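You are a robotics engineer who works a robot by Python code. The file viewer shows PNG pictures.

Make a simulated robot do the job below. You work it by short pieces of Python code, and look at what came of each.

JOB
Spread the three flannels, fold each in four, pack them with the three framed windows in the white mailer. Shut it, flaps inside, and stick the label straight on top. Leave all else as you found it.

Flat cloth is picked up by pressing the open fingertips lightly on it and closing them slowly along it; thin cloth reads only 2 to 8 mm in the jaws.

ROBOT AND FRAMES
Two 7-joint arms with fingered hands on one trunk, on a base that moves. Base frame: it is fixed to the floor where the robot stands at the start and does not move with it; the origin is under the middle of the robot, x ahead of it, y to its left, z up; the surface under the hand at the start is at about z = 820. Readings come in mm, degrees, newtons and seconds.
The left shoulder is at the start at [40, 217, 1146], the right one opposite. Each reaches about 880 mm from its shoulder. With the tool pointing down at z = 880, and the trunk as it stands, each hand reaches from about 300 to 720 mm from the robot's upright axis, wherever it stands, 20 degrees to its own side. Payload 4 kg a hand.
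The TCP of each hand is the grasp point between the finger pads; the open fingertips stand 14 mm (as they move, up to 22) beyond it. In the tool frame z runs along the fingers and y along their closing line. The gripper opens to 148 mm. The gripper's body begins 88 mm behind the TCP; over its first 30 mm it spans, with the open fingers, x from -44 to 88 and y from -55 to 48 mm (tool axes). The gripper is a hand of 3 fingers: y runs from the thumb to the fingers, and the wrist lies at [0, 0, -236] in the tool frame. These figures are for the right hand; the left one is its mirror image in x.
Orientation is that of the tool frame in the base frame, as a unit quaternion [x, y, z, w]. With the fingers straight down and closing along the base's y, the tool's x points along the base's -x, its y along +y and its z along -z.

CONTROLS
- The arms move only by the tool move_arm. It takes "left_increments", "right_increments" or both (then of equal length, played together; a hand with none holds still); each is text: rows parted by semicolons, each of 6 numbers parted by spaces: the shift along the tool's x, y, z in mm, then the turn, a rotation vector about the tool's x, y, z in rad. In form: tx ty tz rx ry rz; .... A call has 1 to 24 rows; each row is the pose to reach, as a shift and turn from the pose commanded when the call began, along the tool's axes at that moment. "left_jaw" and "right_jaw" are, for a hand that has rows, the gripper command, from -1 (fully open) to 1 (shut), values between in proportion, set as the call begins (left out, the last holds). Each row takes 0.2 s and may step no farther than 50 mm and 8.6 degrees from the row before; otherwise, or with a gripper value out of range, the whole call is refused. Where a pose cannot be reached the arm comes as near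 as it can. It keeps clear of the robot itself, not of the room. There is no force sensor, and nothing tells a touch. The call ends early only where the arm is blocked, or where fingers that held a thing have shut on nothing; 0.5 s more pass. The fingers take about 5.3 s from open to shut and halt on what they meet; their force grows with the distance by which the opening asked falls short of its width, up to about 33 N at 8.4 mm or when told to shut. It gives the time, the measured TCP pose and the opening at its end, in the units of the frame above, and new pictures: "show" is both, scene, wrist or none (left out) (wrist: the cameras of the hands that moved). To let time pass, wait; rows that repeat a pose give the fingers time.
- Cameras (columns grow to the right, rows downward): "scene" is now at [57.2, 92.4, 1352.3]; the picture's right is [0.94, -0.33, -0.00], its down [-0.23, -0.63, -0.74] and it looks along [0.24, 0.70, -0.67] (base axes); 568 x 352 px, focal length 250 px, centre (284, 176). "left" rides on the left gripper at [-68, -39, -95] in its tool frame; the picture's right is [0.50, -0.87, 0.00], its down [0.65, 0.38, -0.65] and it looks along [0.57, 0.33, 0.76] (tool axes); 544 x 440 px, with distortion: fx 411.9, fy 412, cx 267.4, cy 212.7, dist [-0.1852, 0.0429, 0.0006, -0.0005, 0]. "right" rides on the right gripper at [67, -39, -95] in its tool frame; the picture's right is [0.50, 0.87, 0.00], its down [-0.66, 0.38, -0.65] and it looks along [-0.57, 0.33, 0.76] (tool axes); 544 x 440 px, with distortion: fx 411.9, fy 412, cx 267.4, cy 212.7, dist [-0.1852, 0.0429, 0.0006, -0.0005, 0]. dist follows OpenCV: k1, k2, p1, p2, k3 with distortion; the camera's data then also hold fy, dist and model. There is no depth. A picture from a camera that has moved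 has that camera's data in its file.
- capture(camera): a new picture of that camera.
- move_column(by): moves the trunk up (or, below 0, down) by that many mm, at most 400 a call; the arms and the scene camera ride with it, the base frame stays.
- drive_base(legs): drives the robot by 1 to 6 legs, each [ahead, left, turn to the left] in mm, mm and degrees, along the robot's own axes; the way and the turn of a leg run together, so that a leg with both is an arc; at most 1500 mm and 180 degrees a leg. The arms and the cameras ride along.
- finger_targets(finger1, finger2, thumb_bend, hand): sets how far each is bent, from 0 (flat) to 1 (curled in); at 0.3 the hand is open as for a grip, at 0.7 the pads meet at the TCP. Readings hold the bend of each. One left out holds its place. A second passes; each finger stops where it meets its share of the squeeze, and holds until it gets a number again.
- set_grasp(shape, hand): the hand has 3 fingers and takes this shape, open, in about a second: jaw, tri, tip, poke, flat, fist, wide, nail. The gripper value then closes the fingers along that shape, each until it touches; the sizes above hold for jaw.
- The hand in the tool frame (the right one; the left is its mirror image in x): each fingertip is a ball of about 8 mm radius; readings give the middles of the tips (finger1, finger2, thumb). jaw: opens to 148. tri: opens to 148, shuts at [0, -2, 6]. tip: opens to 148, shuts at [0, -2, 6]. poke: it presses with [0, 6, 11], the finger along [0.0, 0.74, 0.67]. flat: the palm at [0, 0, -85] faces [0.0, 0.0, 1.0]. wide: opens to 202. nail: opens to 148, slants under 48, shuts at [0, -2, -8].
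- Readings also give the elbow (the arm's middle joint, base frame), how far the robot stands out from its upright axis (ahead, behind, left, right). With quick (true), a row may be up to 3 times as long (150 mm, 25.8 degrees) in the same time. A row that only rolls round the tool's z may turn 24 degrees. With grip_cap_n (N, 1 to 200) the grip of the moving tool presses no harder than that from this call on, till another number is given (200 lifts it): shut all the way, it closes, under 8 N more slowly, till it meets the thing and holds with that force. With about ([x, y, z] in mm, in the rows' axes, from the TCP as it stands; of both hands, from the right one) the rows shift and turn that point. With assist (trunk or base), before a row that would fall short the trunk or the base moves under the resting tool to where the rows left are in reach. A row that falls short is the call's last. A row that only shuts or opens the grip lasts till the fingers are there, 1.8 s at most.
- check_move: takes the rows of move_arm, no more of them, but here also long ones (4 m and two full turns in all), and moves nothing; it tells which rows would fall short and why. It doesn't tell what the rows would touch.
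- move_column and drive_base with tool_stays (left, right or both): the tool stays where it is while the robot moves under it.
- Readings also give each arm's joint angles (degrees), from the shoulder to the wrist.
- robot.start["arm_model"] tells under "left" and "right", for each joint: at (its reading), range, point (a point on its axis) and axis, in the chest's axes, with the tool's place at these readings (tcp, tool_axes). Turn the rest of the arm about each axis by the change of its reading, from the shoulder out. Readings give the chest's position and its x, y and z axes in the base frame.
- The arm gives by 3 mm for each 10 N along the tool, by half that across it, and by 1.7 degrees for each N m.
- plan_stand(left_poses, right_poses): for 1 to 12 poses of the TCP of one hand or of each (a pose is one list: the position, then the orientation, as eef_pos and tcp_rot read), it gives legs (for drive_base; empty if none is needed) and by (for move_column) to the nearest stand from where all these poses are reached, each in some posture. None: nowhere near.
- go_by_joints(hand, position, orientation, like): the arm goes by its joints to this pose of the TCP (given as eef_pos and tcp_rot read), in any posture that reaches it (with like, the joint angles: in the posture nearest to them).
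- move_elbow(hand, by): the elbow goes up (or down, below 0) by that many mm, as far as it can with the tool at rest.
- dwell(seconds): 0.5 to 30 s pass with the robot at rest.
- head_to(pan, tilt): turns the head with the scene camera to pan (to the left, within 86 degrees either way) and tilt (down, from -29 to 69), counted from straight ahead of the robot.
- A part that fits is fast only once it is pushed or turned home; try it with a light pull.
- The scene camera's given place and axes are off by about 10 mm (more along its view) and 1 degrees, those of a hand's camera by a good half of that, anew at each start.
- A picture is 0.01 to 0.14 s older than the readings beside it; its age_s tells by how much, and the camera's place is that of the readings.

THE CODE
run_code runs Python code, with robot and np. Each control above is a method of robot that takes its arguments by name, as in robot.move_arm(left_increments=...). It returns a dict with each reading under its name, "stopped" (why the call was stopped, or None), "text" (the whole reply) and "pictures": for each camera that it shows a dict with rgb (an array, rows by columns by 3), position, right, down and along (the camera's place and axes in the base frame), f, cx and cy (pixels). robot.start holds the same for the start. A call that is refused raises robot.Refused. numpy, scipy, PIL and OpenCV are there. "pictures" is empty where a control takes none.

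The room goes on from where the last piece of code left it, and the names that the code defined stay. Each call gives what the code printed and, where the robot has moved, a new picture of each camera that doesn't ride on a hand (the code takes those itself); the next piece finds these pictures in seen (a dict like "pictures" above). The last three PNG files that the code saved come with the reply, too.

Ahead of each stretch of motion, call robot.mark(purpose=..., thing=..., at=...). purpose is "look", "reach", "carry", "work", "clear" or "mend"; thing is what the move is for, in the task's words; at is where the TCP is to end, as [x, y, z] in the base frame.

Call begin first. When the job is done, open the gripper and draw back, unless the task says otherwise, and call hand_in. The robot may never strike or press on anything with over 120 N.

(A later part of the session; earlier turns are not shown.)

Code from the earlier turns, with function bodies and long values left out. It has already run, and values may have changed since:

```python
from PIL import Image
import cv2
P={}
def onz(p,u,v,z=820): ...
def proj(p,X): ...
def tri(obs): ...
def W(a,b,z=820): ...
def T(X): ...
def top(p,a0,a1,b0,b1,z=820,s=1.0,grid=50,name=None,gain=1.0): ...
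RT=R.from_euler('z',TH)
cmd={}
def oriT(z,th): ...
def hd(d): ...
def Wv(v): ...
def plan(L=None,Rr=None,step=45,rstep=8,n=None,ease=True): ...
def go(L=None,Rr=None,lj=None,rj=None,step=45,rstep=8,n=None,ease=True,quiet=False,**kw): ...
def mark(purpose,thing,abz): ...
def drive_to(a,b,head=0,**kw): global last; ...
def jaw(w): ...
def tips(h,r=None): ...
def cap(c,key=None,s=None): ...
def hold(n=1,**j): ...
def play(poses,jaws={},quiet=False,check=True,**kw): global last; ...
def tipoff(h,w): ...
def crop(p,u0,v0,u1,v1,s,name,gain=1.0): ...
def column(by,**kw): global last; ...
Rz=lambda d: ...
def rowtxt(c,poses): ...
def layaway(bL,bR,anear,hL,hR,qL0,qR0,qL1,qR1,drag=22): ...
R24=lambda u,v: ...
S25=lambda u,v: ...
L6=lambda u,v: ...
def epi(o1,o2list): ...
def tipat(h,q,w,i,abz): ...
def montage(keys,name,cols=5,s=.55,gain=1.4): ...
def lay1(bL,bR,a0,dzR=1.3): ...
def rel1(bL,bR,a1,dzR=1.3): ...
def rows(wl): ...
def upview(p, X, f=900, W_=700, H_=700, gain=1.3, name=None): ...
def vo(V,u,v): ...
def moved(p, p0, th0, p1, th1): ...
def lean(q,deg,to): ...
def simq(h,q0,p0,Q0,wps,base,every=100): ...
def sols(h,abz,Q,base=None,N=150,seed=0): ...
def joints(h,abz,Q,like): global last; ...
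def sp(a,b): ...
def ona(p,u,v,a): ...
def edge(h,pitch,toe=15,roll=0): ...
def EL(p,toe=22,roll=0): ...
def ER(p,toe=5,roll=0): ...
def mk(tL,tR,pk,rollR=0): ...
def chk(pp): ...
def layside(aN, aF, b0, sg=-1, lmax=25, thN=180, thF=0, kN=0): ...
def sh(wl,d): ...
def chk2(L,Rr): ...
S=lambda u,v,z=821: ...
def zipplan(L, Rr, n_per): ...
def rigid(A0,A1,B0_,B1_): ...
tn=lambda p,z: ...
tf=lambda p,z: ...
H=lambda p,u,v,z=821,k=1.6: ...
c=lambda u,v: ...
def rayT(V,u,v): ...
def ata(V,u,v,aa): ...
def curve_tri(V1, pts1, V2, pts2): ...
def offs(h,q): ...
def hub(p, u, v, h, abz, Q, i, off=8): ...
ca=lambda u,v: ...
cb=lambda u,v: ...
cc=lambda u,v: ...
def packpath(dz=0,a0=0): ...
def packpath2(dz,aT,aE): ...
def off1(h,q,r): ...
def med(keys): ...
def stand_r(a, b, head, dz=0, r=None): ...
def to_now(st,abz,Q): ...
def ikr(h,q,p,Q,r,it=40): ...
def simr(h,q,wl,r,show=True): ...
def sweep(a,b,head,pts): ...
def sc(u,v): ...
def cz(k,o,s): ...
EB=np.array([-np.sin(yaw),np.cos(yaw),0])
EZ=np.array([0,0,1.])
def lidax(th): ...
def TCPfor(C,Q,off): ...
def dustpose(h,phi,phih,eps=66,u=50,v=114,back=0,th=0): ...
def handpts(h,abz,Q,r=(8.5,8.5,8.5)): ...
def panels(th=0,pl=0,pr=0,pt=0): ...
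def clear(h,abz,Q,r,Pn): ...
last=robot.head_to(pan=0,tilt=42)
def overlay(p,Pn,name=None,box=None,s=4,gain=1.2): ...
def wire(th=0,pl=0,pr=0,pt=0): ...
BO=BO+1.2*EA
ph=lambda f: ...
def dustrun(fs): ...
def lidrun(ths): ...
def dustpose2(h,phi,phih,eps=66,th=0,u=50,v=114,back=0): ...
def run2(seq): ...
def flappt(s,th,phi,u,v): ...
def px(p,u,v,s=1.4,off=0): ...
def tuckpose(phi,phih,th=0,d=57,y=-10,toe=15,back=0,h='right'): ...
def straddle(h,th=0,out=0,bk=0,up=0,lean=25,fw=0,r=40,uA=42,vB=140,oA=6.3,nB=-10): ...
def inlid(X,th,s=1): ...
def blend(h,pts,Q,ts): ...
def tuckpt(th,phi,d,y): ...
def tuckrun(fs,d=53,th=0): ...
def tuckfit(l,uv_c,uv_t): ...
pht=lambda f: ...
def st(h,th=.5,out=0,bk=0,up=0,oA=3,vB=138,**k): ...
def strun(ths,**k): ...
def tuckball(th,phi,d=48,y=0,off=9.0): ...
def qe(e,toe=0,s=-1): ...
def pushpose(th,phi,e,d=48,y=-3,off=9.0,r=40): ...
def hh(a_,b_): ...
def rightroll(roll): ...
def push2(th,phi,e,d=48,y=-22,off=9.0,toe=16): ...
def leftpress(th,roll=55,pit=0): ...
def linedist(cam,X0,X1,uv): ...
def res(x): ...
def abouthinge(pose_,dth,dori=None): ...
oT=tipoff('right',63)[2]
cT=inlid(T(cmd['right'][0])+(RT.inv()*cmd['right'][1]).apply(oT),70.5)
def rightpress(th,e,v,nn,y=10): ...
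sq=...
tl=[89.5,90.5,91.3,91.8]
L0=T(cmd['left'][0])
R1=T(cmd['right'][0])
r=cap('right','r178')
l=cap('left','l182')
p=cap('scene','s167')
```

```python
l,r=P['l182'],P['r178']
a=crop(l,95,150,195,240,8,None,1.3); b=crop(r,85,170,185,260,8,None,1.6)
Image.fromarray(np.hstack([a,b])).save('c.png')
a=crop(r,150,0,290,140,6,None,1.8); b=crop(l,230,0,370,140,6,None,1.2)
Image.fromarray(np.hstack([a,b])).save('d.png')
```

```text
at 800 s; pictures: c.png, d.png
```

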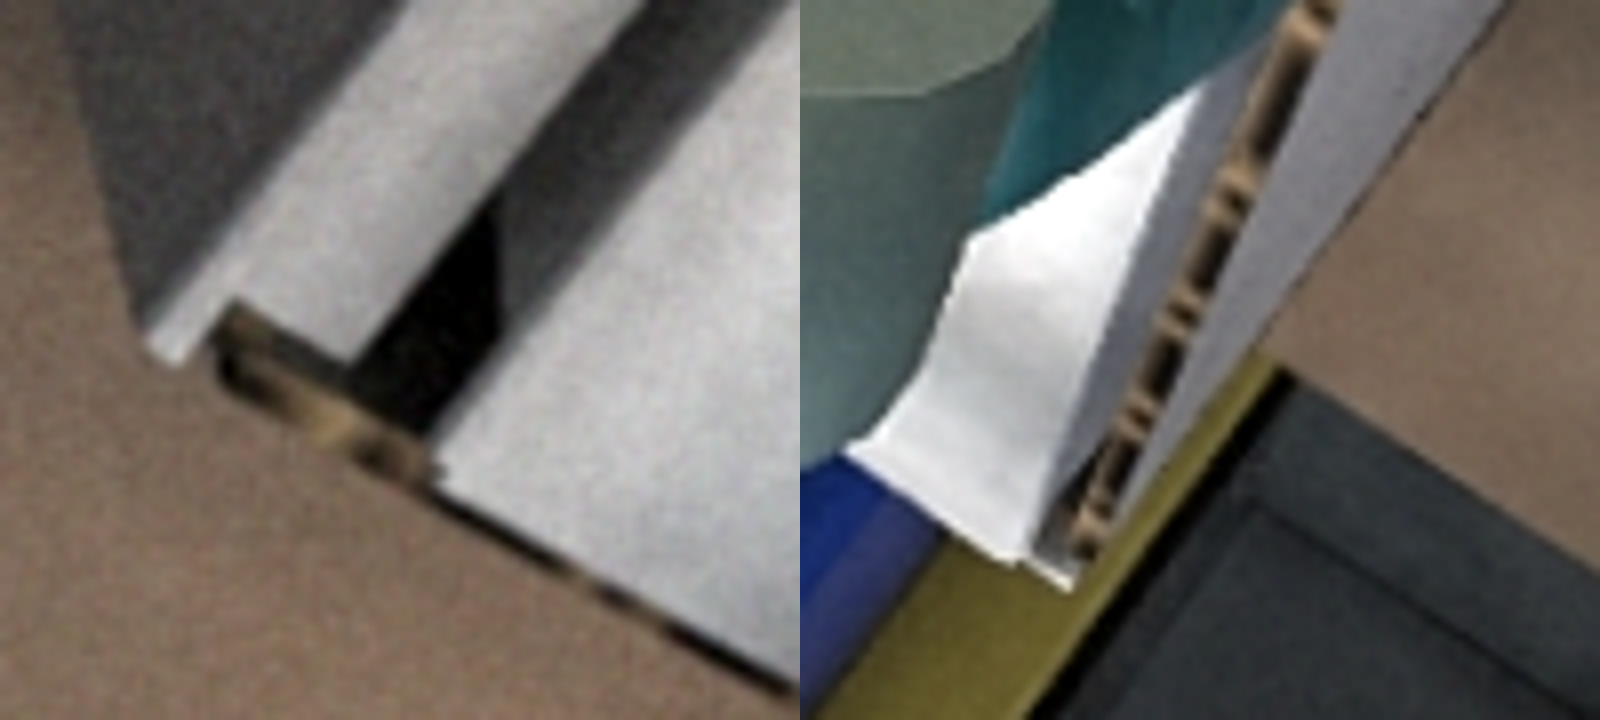

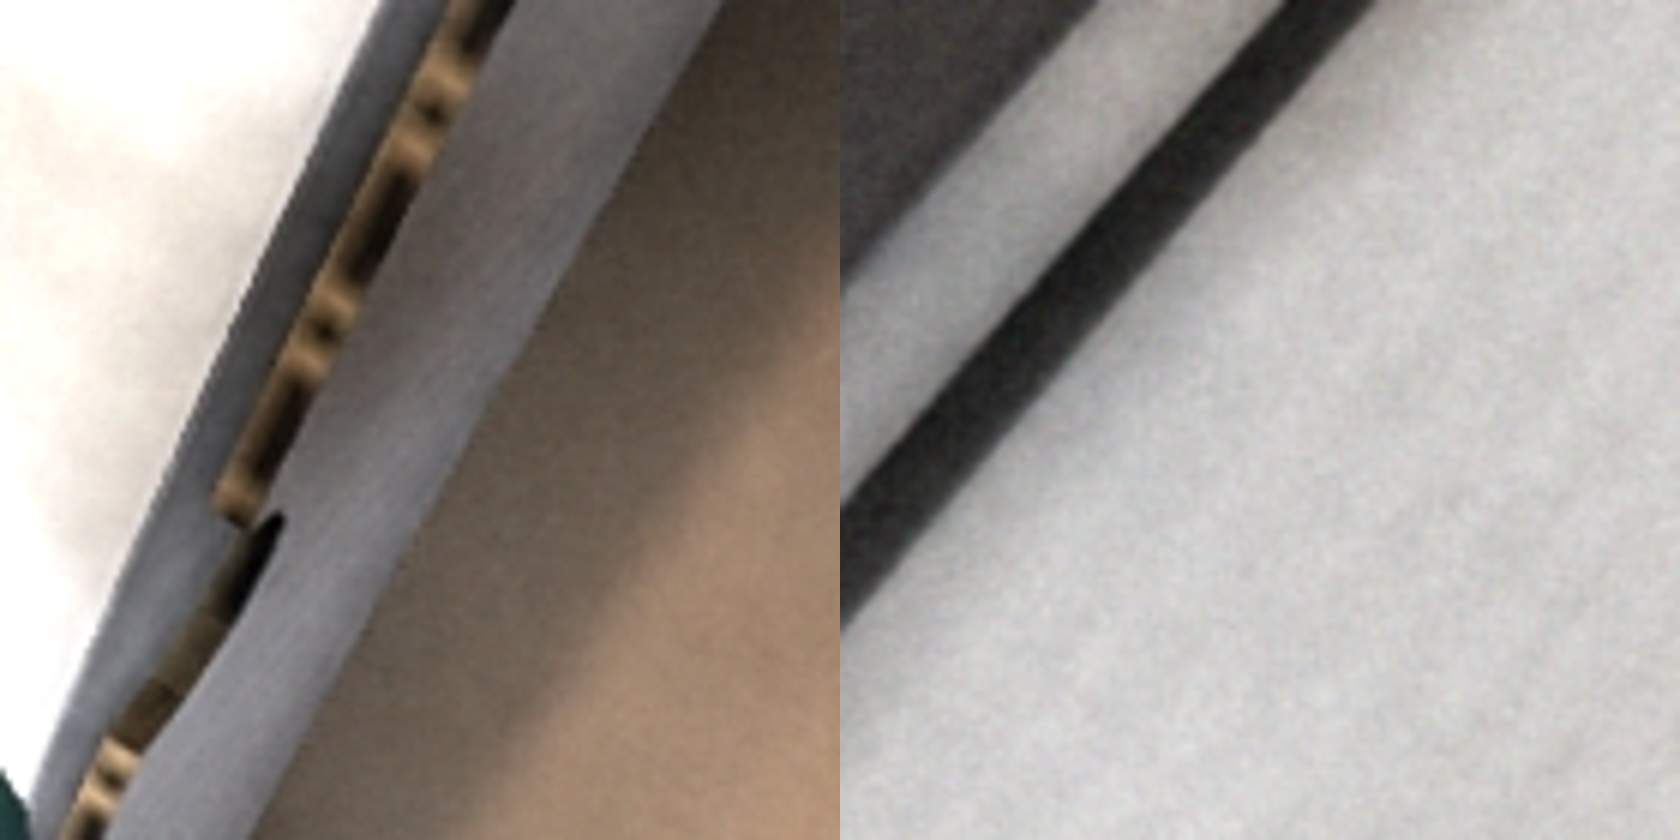

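```python
Lz=cz('l182',(95,150),8); Rz=cz('r178',(85,170),8)
for nm,a_,b_ in [('lid corner',(432,465),(1015-800,566)),('rim outer corner',(160,358),(1068-800,588)),('front wall end',(222,375),(1085-800,562))]:
    X,e=tri([Lz(*a_),Rz(*b_)]); print(nm,T(X).round(1),e)
# lid's rear-left corner and far right corner
print('lid BL ray on z', [T(onz(*Rz(850-800,452),z)).round(1) for z in (900,903,906)])
l=P['l182']
print('lid FR',[T(onz(l,*px(l,560,478),z)).round(1) for z in (900,905)])
print('left lid edge',[T(onz(l,*px(l,447,0),z)).round(1) for z in (900,903,906)])
```

```text
lid corner [503.9 661.8 907.7] [array([ 0.5, -0.5]), array([0.3, 0.4])]
rim outer corner [500.5 673.  901.8] [array([ 1.6, -1.7]), array([0.8, 1. ])]
front wall end [500.6 669.7 900.6] [array([ 1., -1.]), array([0.6, 0.7])]
lid BL ray on z [array([522. , 676.6, 900. ]), array([520.7, 670.2, 903. ]), array([519.4, 663.9, 906. ])]
lid FR [array([501.4, 422.9, 900. ]), array([503.1, 433.9, 905. ])]
left lid edge [array([602.1, 658.8, 900. ]), array([601. , 660.3, 903. ]), array([599.9, 661.8, 906. ])]
at 800 s; pictures: none, as the robot has not moved
```

```python
ims=[]
for k,sc_ in (('s4',0),('s26',0),('s143',0),('s167',0),('l174',0),('l173',0)):
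    p=P[k]; uv=proj(p,W(965,95,865)); w=34 if k[0]=='s' else 56; u0,v0=int(uv[0])-w,int(uv[1])-w
    ims.append(cv2.resize(crop(p,u0,v0,u0+2*w,v0+2*w,7,None,1.0 if k[0]=='s' else 1.3),(476,476))); print(k,u0,v0,476/(2*w))
Image.fromarray(np.vstack([np.hstack(ims[:3]),np.hstack(ims[3:])])).save('c.png')
```

```text
s4 213 85 7.0
s26 217 115 7.0
s143 318 103 7.0
s167 362 114 7.0
l174 313 235 4.25
l173 293 232 4.25
at 800 s; pictures: c.png
```

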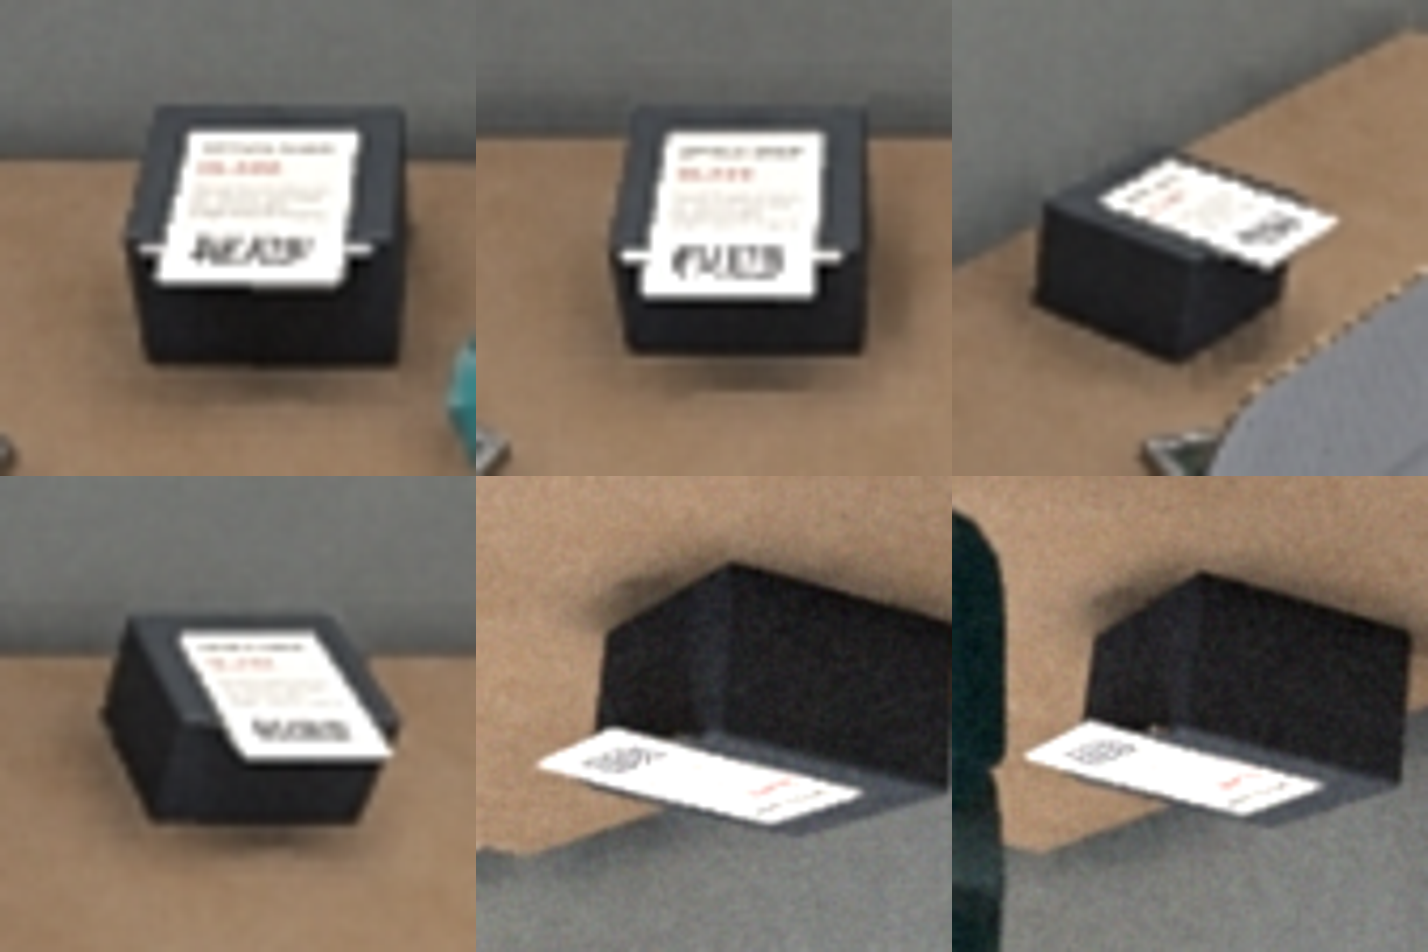

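```python
V1=cz('s4',(213,85),7); V2=cz('s26',(217,115),7); V3=cz('s143',(318,103),7); V4=cz('s167',(362,114),7); V5=cz('l174',(313,235),4.25)
pts={'FL':[V1(157,284),V2(641-476,297),V3(1272-952,268),V4(245,758-476),V5(613-476,728-476)],
'FR':[V1(342,288),V2(817-476,297),V3(1338-952,218),V4(395,756-476),V5(538-476,767-476)],
'BL':[V1(188,132),V2(667-476,132),V3(1100-952,198),V4(181,632-476),V5(861-476,793-476)],
'BR':[V1(360,132),V2(826-476,132),V3(1170-952,159),V4(315,631-476),V5(768-476,822-476)],
'disp top FL':[V1(126,243),V2(610-476,253),V3(1195-952,262),V4(185,725-476),V5(718-476,735-476)],
'disp bot FL':[V1(150,364),V2(630-476,354),V3(1180-952,360),V4(155,822-476),V5(730-476,563-476)]}
LB={}
for k,o in pts.items():
    X,e=tri(o); LB[k]=T(X); print(k,T(X).round(1),np.abs(e).max().round(1))
```

```text
FL [902.5 125.9 888.4] 1.4
FR [902.9  46.4 887.9] 1.5
BL [1017.2  123.8  891.2] 0.5
BR [1018.3   44.5  889.5] 0.5
disp top FL [938.5 144.4 885.1] 2.6
disp bot FL [938.  143.7 817.2] 1.1
at 800 s; pictures: none, as the robot has not moved
```

```python
def qlab(pitch,toe,head=-1.):
    ea=np.array(hd(head),float); ea=np.array([np.cos(np.radians(head)),np.sin(np.radians(head)),0]); eb=np.cross(EZ,ea); e=np.radians(pitch); t=np.radians(toe)
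    return oriT((ea*np.cos(e)-EZ*np.sin(e))*np.cos(t)+eb*np.sin(t),ea*np.sin(e)+EZ*np.cos(e))
QK=qlab(12,12); CK=np.array([918.5,86,888.3])
pick=(TCPfor(CK,QK,[0,-2,6]),QK); prepick=(TCPfor(CK+[-48,0,2],QK,[0,-2,6]),QK)
LS=(150,320,0); S_l=stand_r(*LS)
pn=to_now(S_l,prepick[0]+[-40,0,20],QK); print(pn[0])
q=simr('right',last['right_joint angles'],[([520,400,985],qlab(50,14)),pn],last)
q=simr('right',q,[prepick,pick,([850,86,960],QK)],S_l)
for stn in [(40,600,0),(40,640,0)]:
    S_=stand_r(*stn); print(stn)
    simr('right',q,[([640,400,985],QK),([535,545,960],qlab(20,12)),([535,545,925],qlab(28,12))],S_)
    simr('left',last['left_joint angles'],[([600,600,930],cmd['left'][1])],S_)
```

```text
[723.66748149 308.66361282 909.56391473]
r [520. 400. 985.] q [  45   42  -52  138   71 -111  -76] e0 sh [  87.  325. 1240.] elb [ 303.   98. 1050.] wr [ 372.  346. 1160.]
r [724. 309. 910.] q [  28   35  -41   90   -7  -28 -110] e0 sh [  87.  325. 1240.] elb [251. 132. 975.] wr [497. 263. 957.]
r [864.  85. 890.] q [  32   30  -41   76  -12  -19 -112] e0 sh [ 188.  103. 1240.] elb [381. -62. 975.] wr [638.  40. 937.]
r [912.  85. 888.] q [  40   25  -43   61  -14  -11 -114] e0 sh [ 188.  103. 1240.] elb [422. -32. 992.] wr [686.  40. 935.]
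r [850.  86. 960.] q [  37   38  -47   91    1  -34 -109] e0 sh [ 188.  103. 1240.] elb [ 385. -104. 1010.] wr [ 624.   41. 1008.]
(40, 600, 0)
r [640. 400. 985.] q [  26   42  -44  117    3  -54 -104] e0 sh [  78.  383. 1240.] elb [222. 156. 991.] wr [ 414.  355. 1033.]
r [535. 545. 960.] q [  18   20  -51  130    4  -88 -104] e0 sh [  78.  383. 1240.] elb [205. 278. 912.] wr [ 317.  500. 1039.]
r [535. 545. 925.] q [  18   19  -49  128   13  -91 -104] e0 sh [  78.  383. 1240.] elb [205. 282. 911.] wr [ 331.  500. 1033.]
l [600. 600. 930.] q [  53   13  -54   99   76 -116  -93] e0 sh [  79.  816. 1240.] elb [ 378.  872. 1036.] wr [ 507.  647. 1141.]
(40, 640, 0)
r [640. 400. 985.] q [  25   47  -42  116    3  -48 -103] e0 sh [  78.  423. 1240.] elb [ 207.  168. 1010.] wr [ 414.  355. 1033.]
r [535. 545. 960.] q [  18   28  -49  133    7  -85 -102] e0 sh [  78.  423. 1240.] elb [198. 273. 927.] wr [ 317.  500. 1039.]
r [535. 545. 925.] q [  18   27  -48  130   15  -87 -102] e0 sh [  78.  423. 1240.] elb [200. 276. 927.] wr [ 331.  500. 1033.]
l [600. 600. 930.] q [  54    7  -56   94   74 -116  -91] e0 sh [  79.  856. 1240.] elb [ 385.  877. 1040.] wr [ 507.  647. 1141.]
at 800 s; pictures: none, as the robot has not moved
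```

```python
mark('reach','label',pick[0])
QK=qlab(14,12); pick=(TCPfor(CK,QK,[0,-2,6]),QK); prepick=(TCPfor(CK+[-48,0,2],QK,[0,-2,6]),QK)
pn=to_now(S_l,prepick[0]+[-35,0,22],QK)
wl=[([470,450,975],qlab(62,15)),([560,335,965],qlab(38,13)),pn]
pp=plan(None,wl); print([min(v[0] for v in clear('right',T(p_),q_,(40,)*3,panels(88.4,90,90,90)).values()) for p_,q_ in pp['right']])
play(pp,{'right':jaw(36)},grip_cap_n=12)
drive_to(*LS[:2],head=0)
r=cap('right','r179',1.5); l=cap('left','l183'); p=cap('scene','s168',2)
```

```text
[40, 50, 49, 48, 47, 58, 52, 47, 47, 51, 54]
t=803.0 stop=None
 l abz=[547.3 662.  954. ] err=[-0.1 -0.6  0.7] z=[ 0.4 -0.2 -0.9] th=[ 0.89 -0.18  0.43] w=62.4 bend=[0.53, 0.53, 0.53] j=[  50   33  -51  122   90 -121  -85] elb=[ 344.  939. 1050.]
 r abz=[729.3 308.4 912.8] err=[ 0.7 -0.2  1. ] z=[ 0.95  0.19 -0.24] th=[0.24 0.   0.97] w=36.1 bend=[0.6, 0.61, 0.6] j=[  30   36  -42   91   -1  -31 -113] elb=[257. 128. 984.]
t=805.5 stop=None
 l abz=[649.1 437.1 954.2] err=[0. 0. 0.] z=[ 0.4 -0.2 -0.9] th=[ 0.88 -0.17  0.43] w=62.4 bend=[0.53, 0.53, 0.53] j=[  50   33  -51  122   90 -121  -85] elb=[ 446.  714. 1050.]
 r abz=[832.   84.7 913. ] err=[0. 0. 0.] z=[ 0.95  0.2  -0.24] th=[ 0.24 -0.    0.97] w=36.1 bend=[0.6, 0.61, 0.6] j=[  30   36  -42   91   -1  -31 -113] elb=[361. -97. 984.]
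(array([153.27161532, 319.33341814]), 0.0) [710.0, 280.0, 470.0, 500.0]
at 806 s; pictures: scene, right.png, scene.png
```

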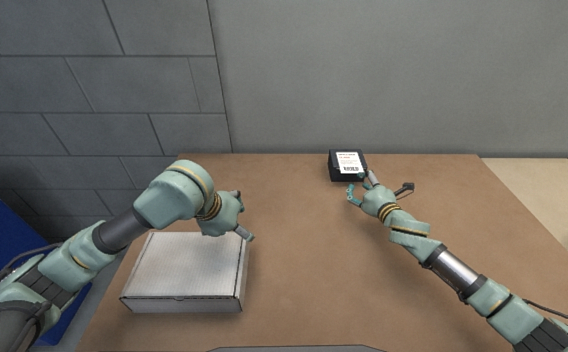

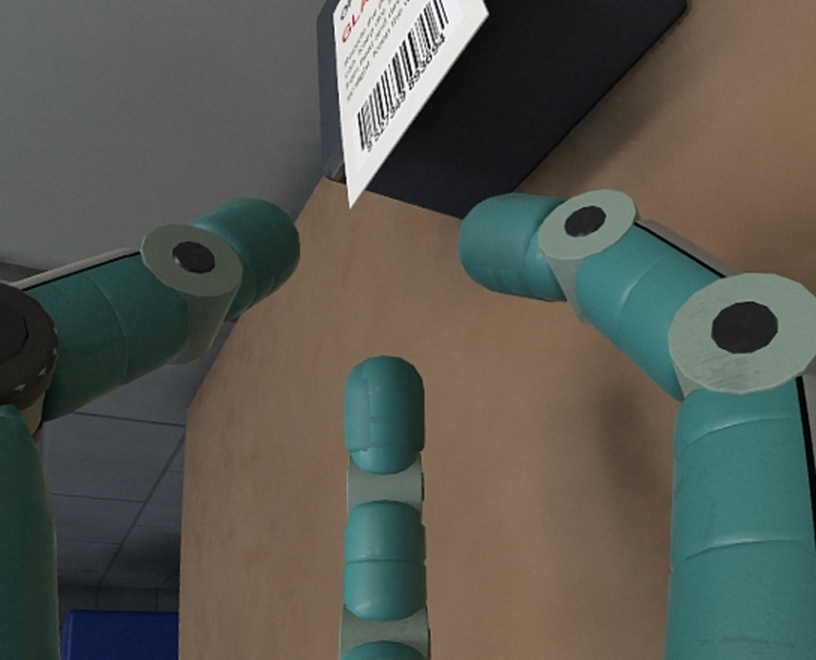

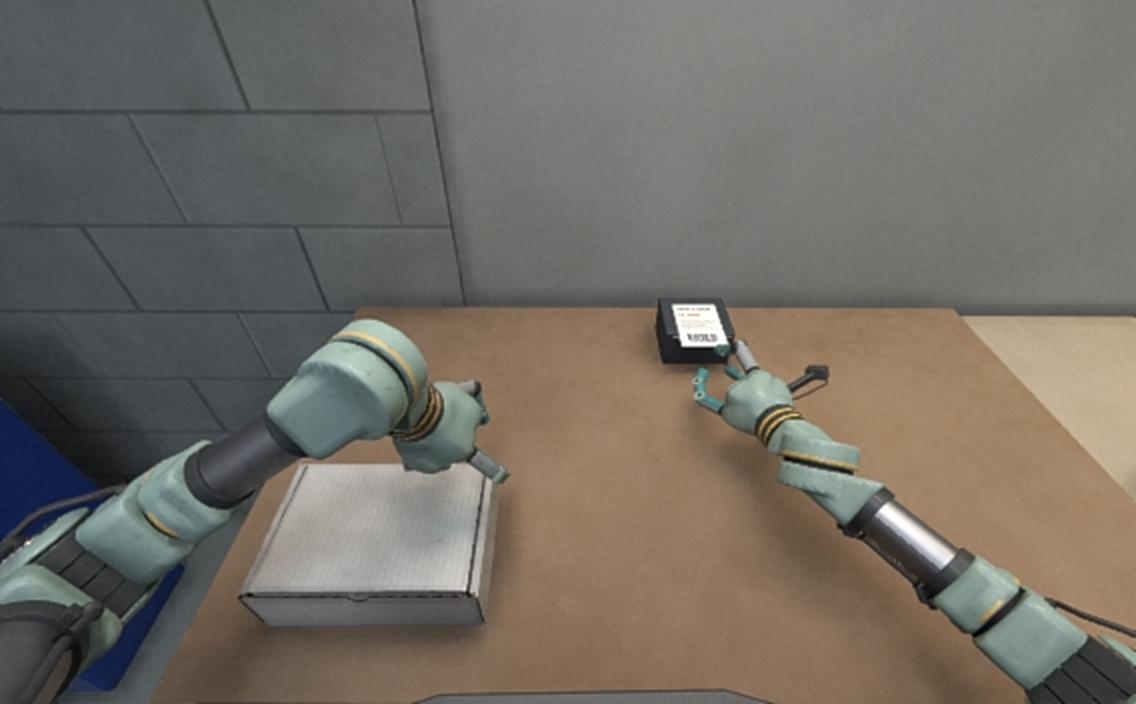

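```python
go(None,[(prepick[0]+[6,0,0],QK,20)])
r=cap('right','r180',1.5)
Ra=cz('r179',(0,0),1.5); S_=cz('s168',(0,0),2)
print(T(tri([Ra(350,209),S_(679,347),V3(1272-952,268),V5(613-476,728-476)])[0]).round(1),T(tri([Ra(489,14),V3(1338-952,218),V5(538-476,767-476)])[0]).round(1))
```

```text
t=807.0 stop=None
 l abz=[649.3 437.2 954.1] err=[ 0.1  0.1 -0.1] z=[ 0.4 -0.2 -0.9] th=[ 0.89 -0.17  0.43] w=62.4 bend=[0.53, 0.53, 0.53] j=[  50   33  -51  122   90 -121  -85] elb=[ 446.  714. 1050.]
 r abz=[870.   84.7 889.2] err=[-0.3 -0.1 -0.6] z=[ 0.95  0.19 -0.24] th=[ 0.24 -0.    0.97] w=36.1 bend=[0.6, 0.61, 0.6] j=[  34   31  -43   78   -6  -23 -114] elb=[387. -69. 982.]
[902.1 129.1 890.3] [902.7  50.3 891.3]
at 807 s; pictures: scene, right.png
```

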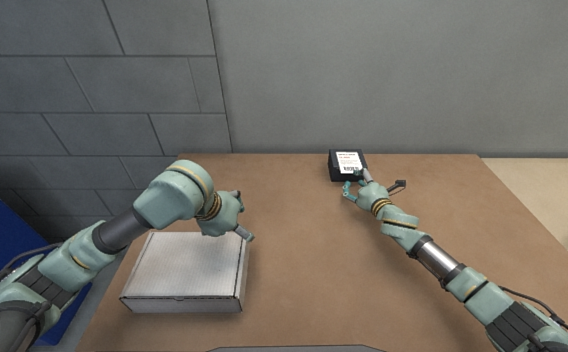

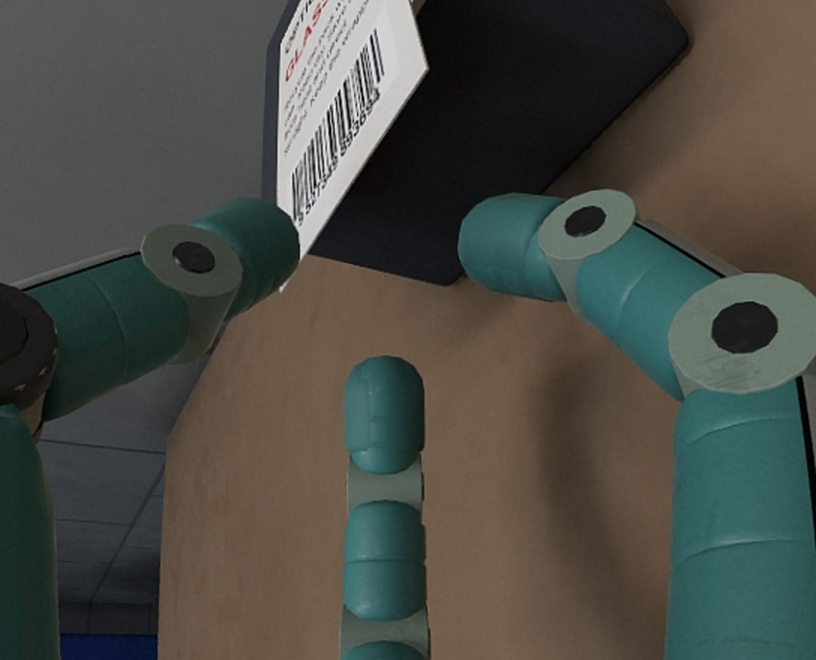

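```python
Rb=cz('r180',(0,0),1.5)
for nm,a_,b_,c_ in [('FL',(350,209),(281,293),S_(679,347)),('FR',(489,14),(429,69),V3(1338-952,218))]:
    X,e=tri([Ra(*a_),Rb(*b_)]); print(nm,T(X).round(1),e, T(tri([Ra(*a_),Rb(*b_),c_])[0]).round(1))
a=top(P['r180'],890,1030,30,150,z=890,s=5,grid=0); b=top(P['r179'],890,1030,30,150,z=890,s=5,grid=10)
Image.fromarray(np.hstack([a,b])).save('t.png')
```

```text
FL [903.3 125.4 894.9] [array([0.1, 0.1]), array([-0.2, -0.1])] [904.7 129.3 891.4]
FR [901.5  49.1 894.2] [array([0., 0.]), array([-0., -0.])] [902.1  50.  892.2]
at 807 s; pictures: t.png
```

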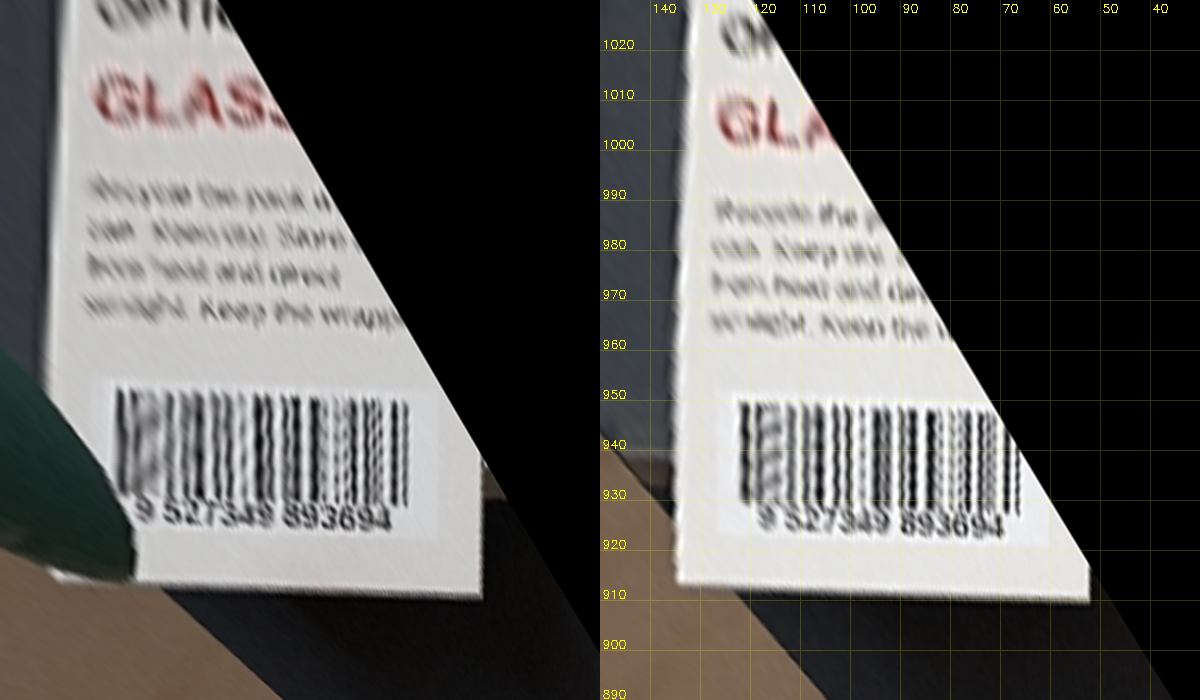

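```python
CK=np.array([917,87.3,893.6]); QK=qlab(14,12,-1.35); pick=(TCPfor(CK,QK,[0,-3.5,6]),QK)
go(None,[(pick[0]+[-22,0,-1],QK,16),(pick[0],QK,12)])
r=cap('right','r181')
hold(1,rj=1,grip_cap_n=12)
print(last['right_fingertips'])
r2=cap('right','r182'); p=cap('scene','s169')
Image.fromarray(np.hstack([crop(r,0,0,544,440,1.4,None,1.2),crop(r2,0,0,544,440,1.4,None,1.2)])).save('c.png')
crop(p,315,135,395,215,9,'d.png');
```

```text
t=808.8 stop=None
 l abz=[649.4 437.3 953.9] err=[ 0.3  0.2 -0.3] z=[ 0.4 -0.2 -0.9] th=[ 0.89 -0.17  0.43] w=62.4 bend=[0.53, 0.53, 0.53] j=[  50   33  -51  122   90 -121  -85] elb=[ 446.  714. 1050.]
 r abz=[910.6  85.8 891.7] err=[ 0.1 -0.4  0.1] z=[ 0.95  0.19 -0.24] th=[ 0.24 -0.    0.97] w=36.1 bend=[0.6, 0.61, 0.6] j=[  40   28  -46   66   -6  -17 -115] elb=[421. -48. 999.]
t=810.7 stop=None
 l abz=[649.7 437.3 953.8] err=[ 0.5  0.2 -0.4] z=[ 0.4 -0.2 -0.9] th=[ 0.89 -0.17  0.43] w=62.4 bend=[0.53, 0.53, 0.53] j=[  50   33  -51  122   90 -121  -85] elb=[ 446.  714. 1050.]
 r abz=[911.6  85.8 892.4] err=[ 1.1 -0.4  0.8] z=[ 0.95  0.19 -0.24] th=[ 0.24 -0.    0.97] w=2.1 bend=[0.71, 0.71, 0.69] j=[  40   28  -46   66   -6  -17 -115] elb=[421. -48. 999.]
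[[6.0, 3.2, 5.2], [-6.0, 4.2, 5.3], [-0.4, -8.7, 6.5]]
at 811 s; pictures: scene, c.png, d.png
```

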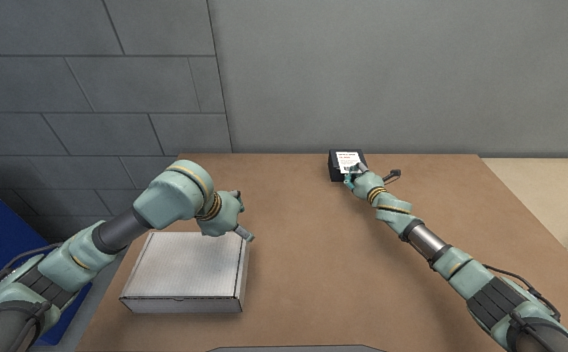

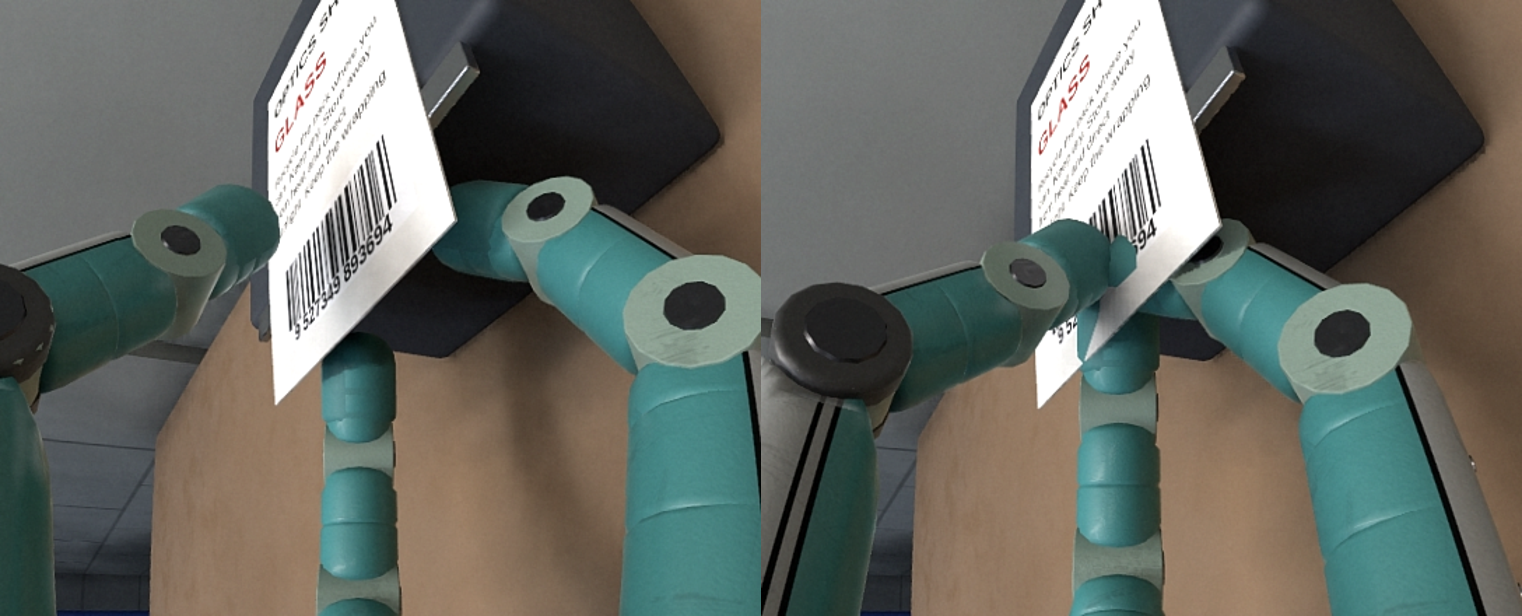

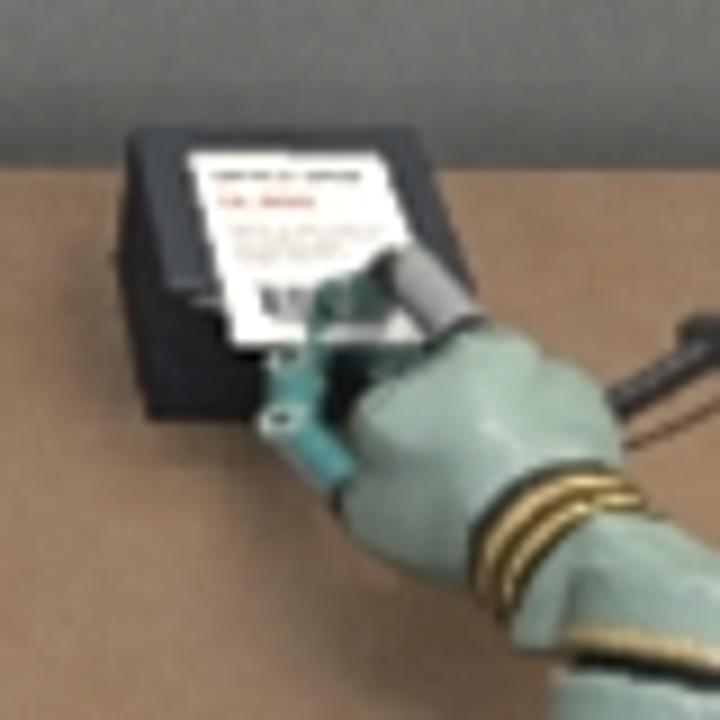

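```python
mark('work','label',pick[0]+[-35,0,14])
go(None,[(pick[0]+[-10,0,3],QK,4),(pick[0]+[-35,0,14],QK,9)])
print(last['right_fingertips'])
r=cap('right','r183',1.5); p=cap('scene','s170')
crop(p,315,135,395,215,9,'d.png');
```

```text
t=812.6 stop=None
 l abz=[649.6 437.2 953.8] err=[ 0.5  0.1 -0.4] z=[ 0.4 -0.2 -0.9] th=[ 0.89 -0.17  0.43] w=62.4 bend=[0.53, 0.53, 0.53] j=[  50   33  -51  122   90 -121  -85] elb=[ 446.  714. 1050.]
 r abz=[875.2  85.2 905.8] err=[-0.3 -1.   0.2] z=[ 0.95  0.19 -0.24] th=[ 0.24 -0.    0.97] w=1.8 bend=[0.71, 0.71, 0.69] j=[  36   32  -46   79   -3  -25 -112] elb=[394. -76. 993.]
[[5.2, 1.5, 4.5], [-6.0, 3.7, 4.8], [-0.4, -8.7, 6.5]]
at 813 s; pictures: scene, right.png, d.png
```

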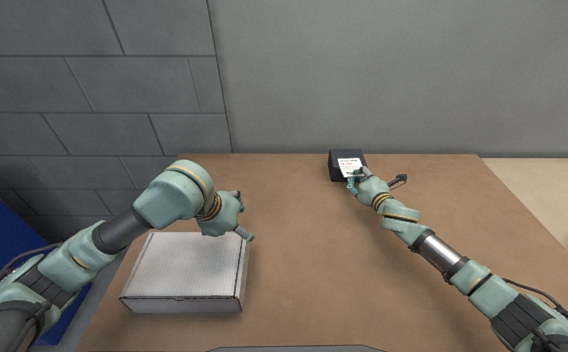

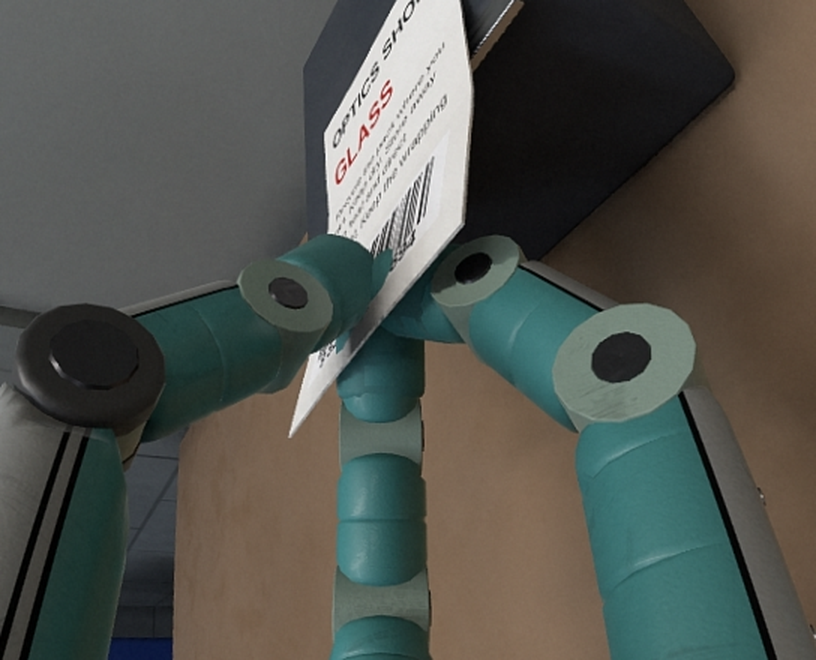

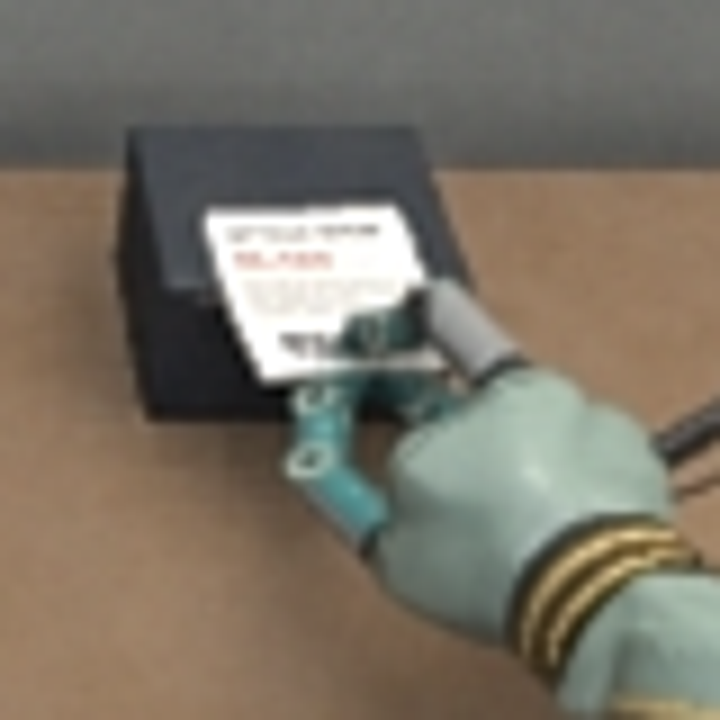

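```python
mark('carry','label',(530,545,925))
go(None,[([835,88,935],QK,20),([750,140,985],QK,32),([655,228,1015],qlab(12,12,-1.35),38)])
print(last['right_fingertips'])
r=cap('right','r184',1.5); p=cap('scene','s171',2); l=cap('left','l184',1.5)
```

```text
t=815.3 stop=None
 l abz=[649.4 437.7 953.9] err=[ 0.2  0.5 -0.3] z=[ 0.4 -0.2 -0.9] th=[ 0.89 -0.17  0.43] w=62.4 bend=[0.53, 0.53, 0.53] j=[  50   33  -51  122   90 -121  -85] elb=[ 446.  714. 1050.]
 r abz=[ 655.   227.8 1015.5] err=[-0.  -0.2  0.5] z=[ 0.96  0.19 -0.21] th=[ 0.21 -0.    0.98] w=1.8 bend=[0.71, 0.71, 0.69] j=[  18   24  -46  137    3  -85 -108] elb=[315. -30. 922.]
[[5.2, 1.5, 4.5], [-6.0, 3.7, 4.8], [-0.4, -8.7, 6.5]]
at 815 s; pictures: scene, right.png, scene.png, left.png
```

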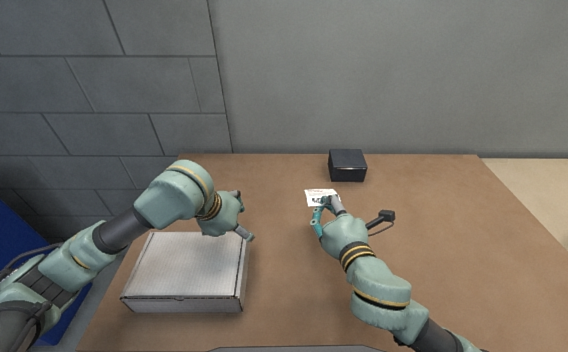

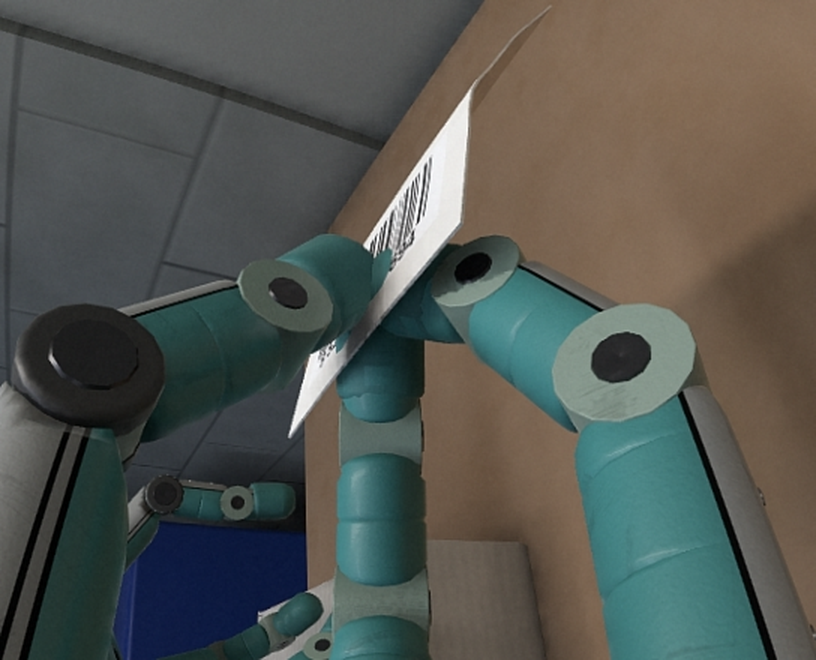

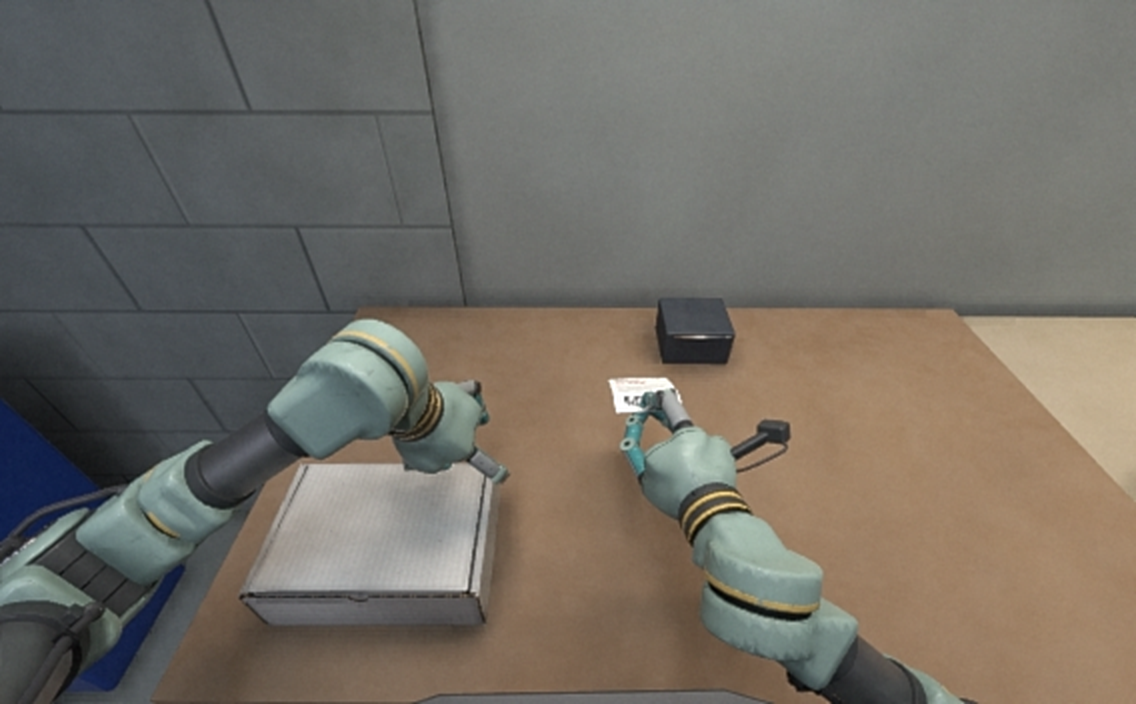

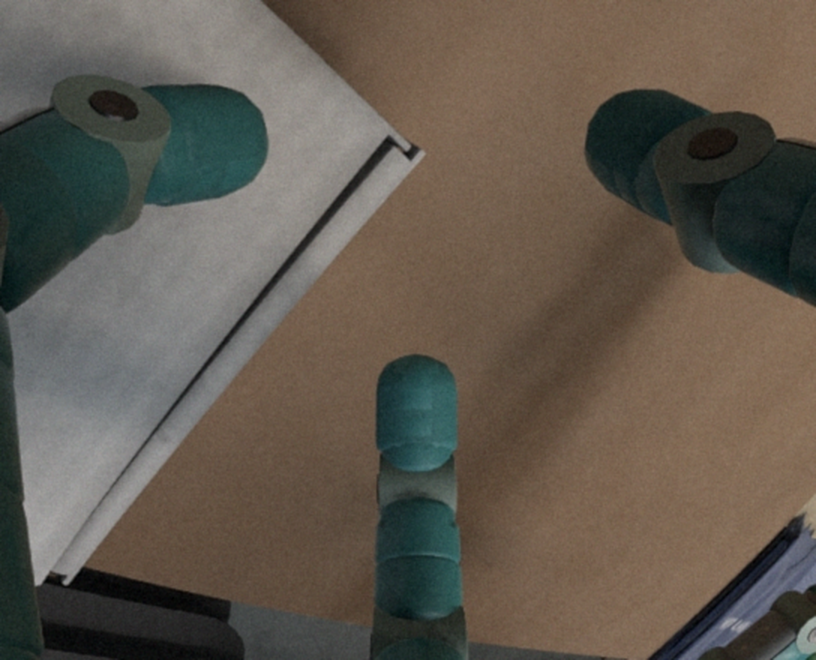

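```python
drive_to(42,615,head=0)
r=cap('right','r185',1.5); p=cap('scene','s172'); l=cap('left','l185',1.5)
crop(p,220,150,420,310,5,'c.png',1.0);
```

```text
t=818.0 stop=None
 l abz=[540.  736.4 954. ] err=[0. 0. 0.] z=[ 0.4 -0.2 -0.9] th=[ 0.88 -0.18  0.43] w=62.4 bend=[0.53, 0.53, 0.53] j=[  50   33  -51  122   90 -121  -85] elb=[ 338. 1013. 1050.]
 r abz=[ 544.8  526.4 1015.7] err=[0. 0. 0.] z=[ 0.96  0.19 -0.21] th=[ 0.21 -0.    0.98] w=1.8 bend=[0.71, 0.71, 0.69] j=[  18   24  -46  137    3  -85 -108] elb=[206. 269. 922.]
(array([ 40.29058188, 617.55458788]), -0.3000000000000007) [550.0, 280.0, 470.0, 420.0]
at 818 s; pictures: scene, right.png, left.png, c.png
```

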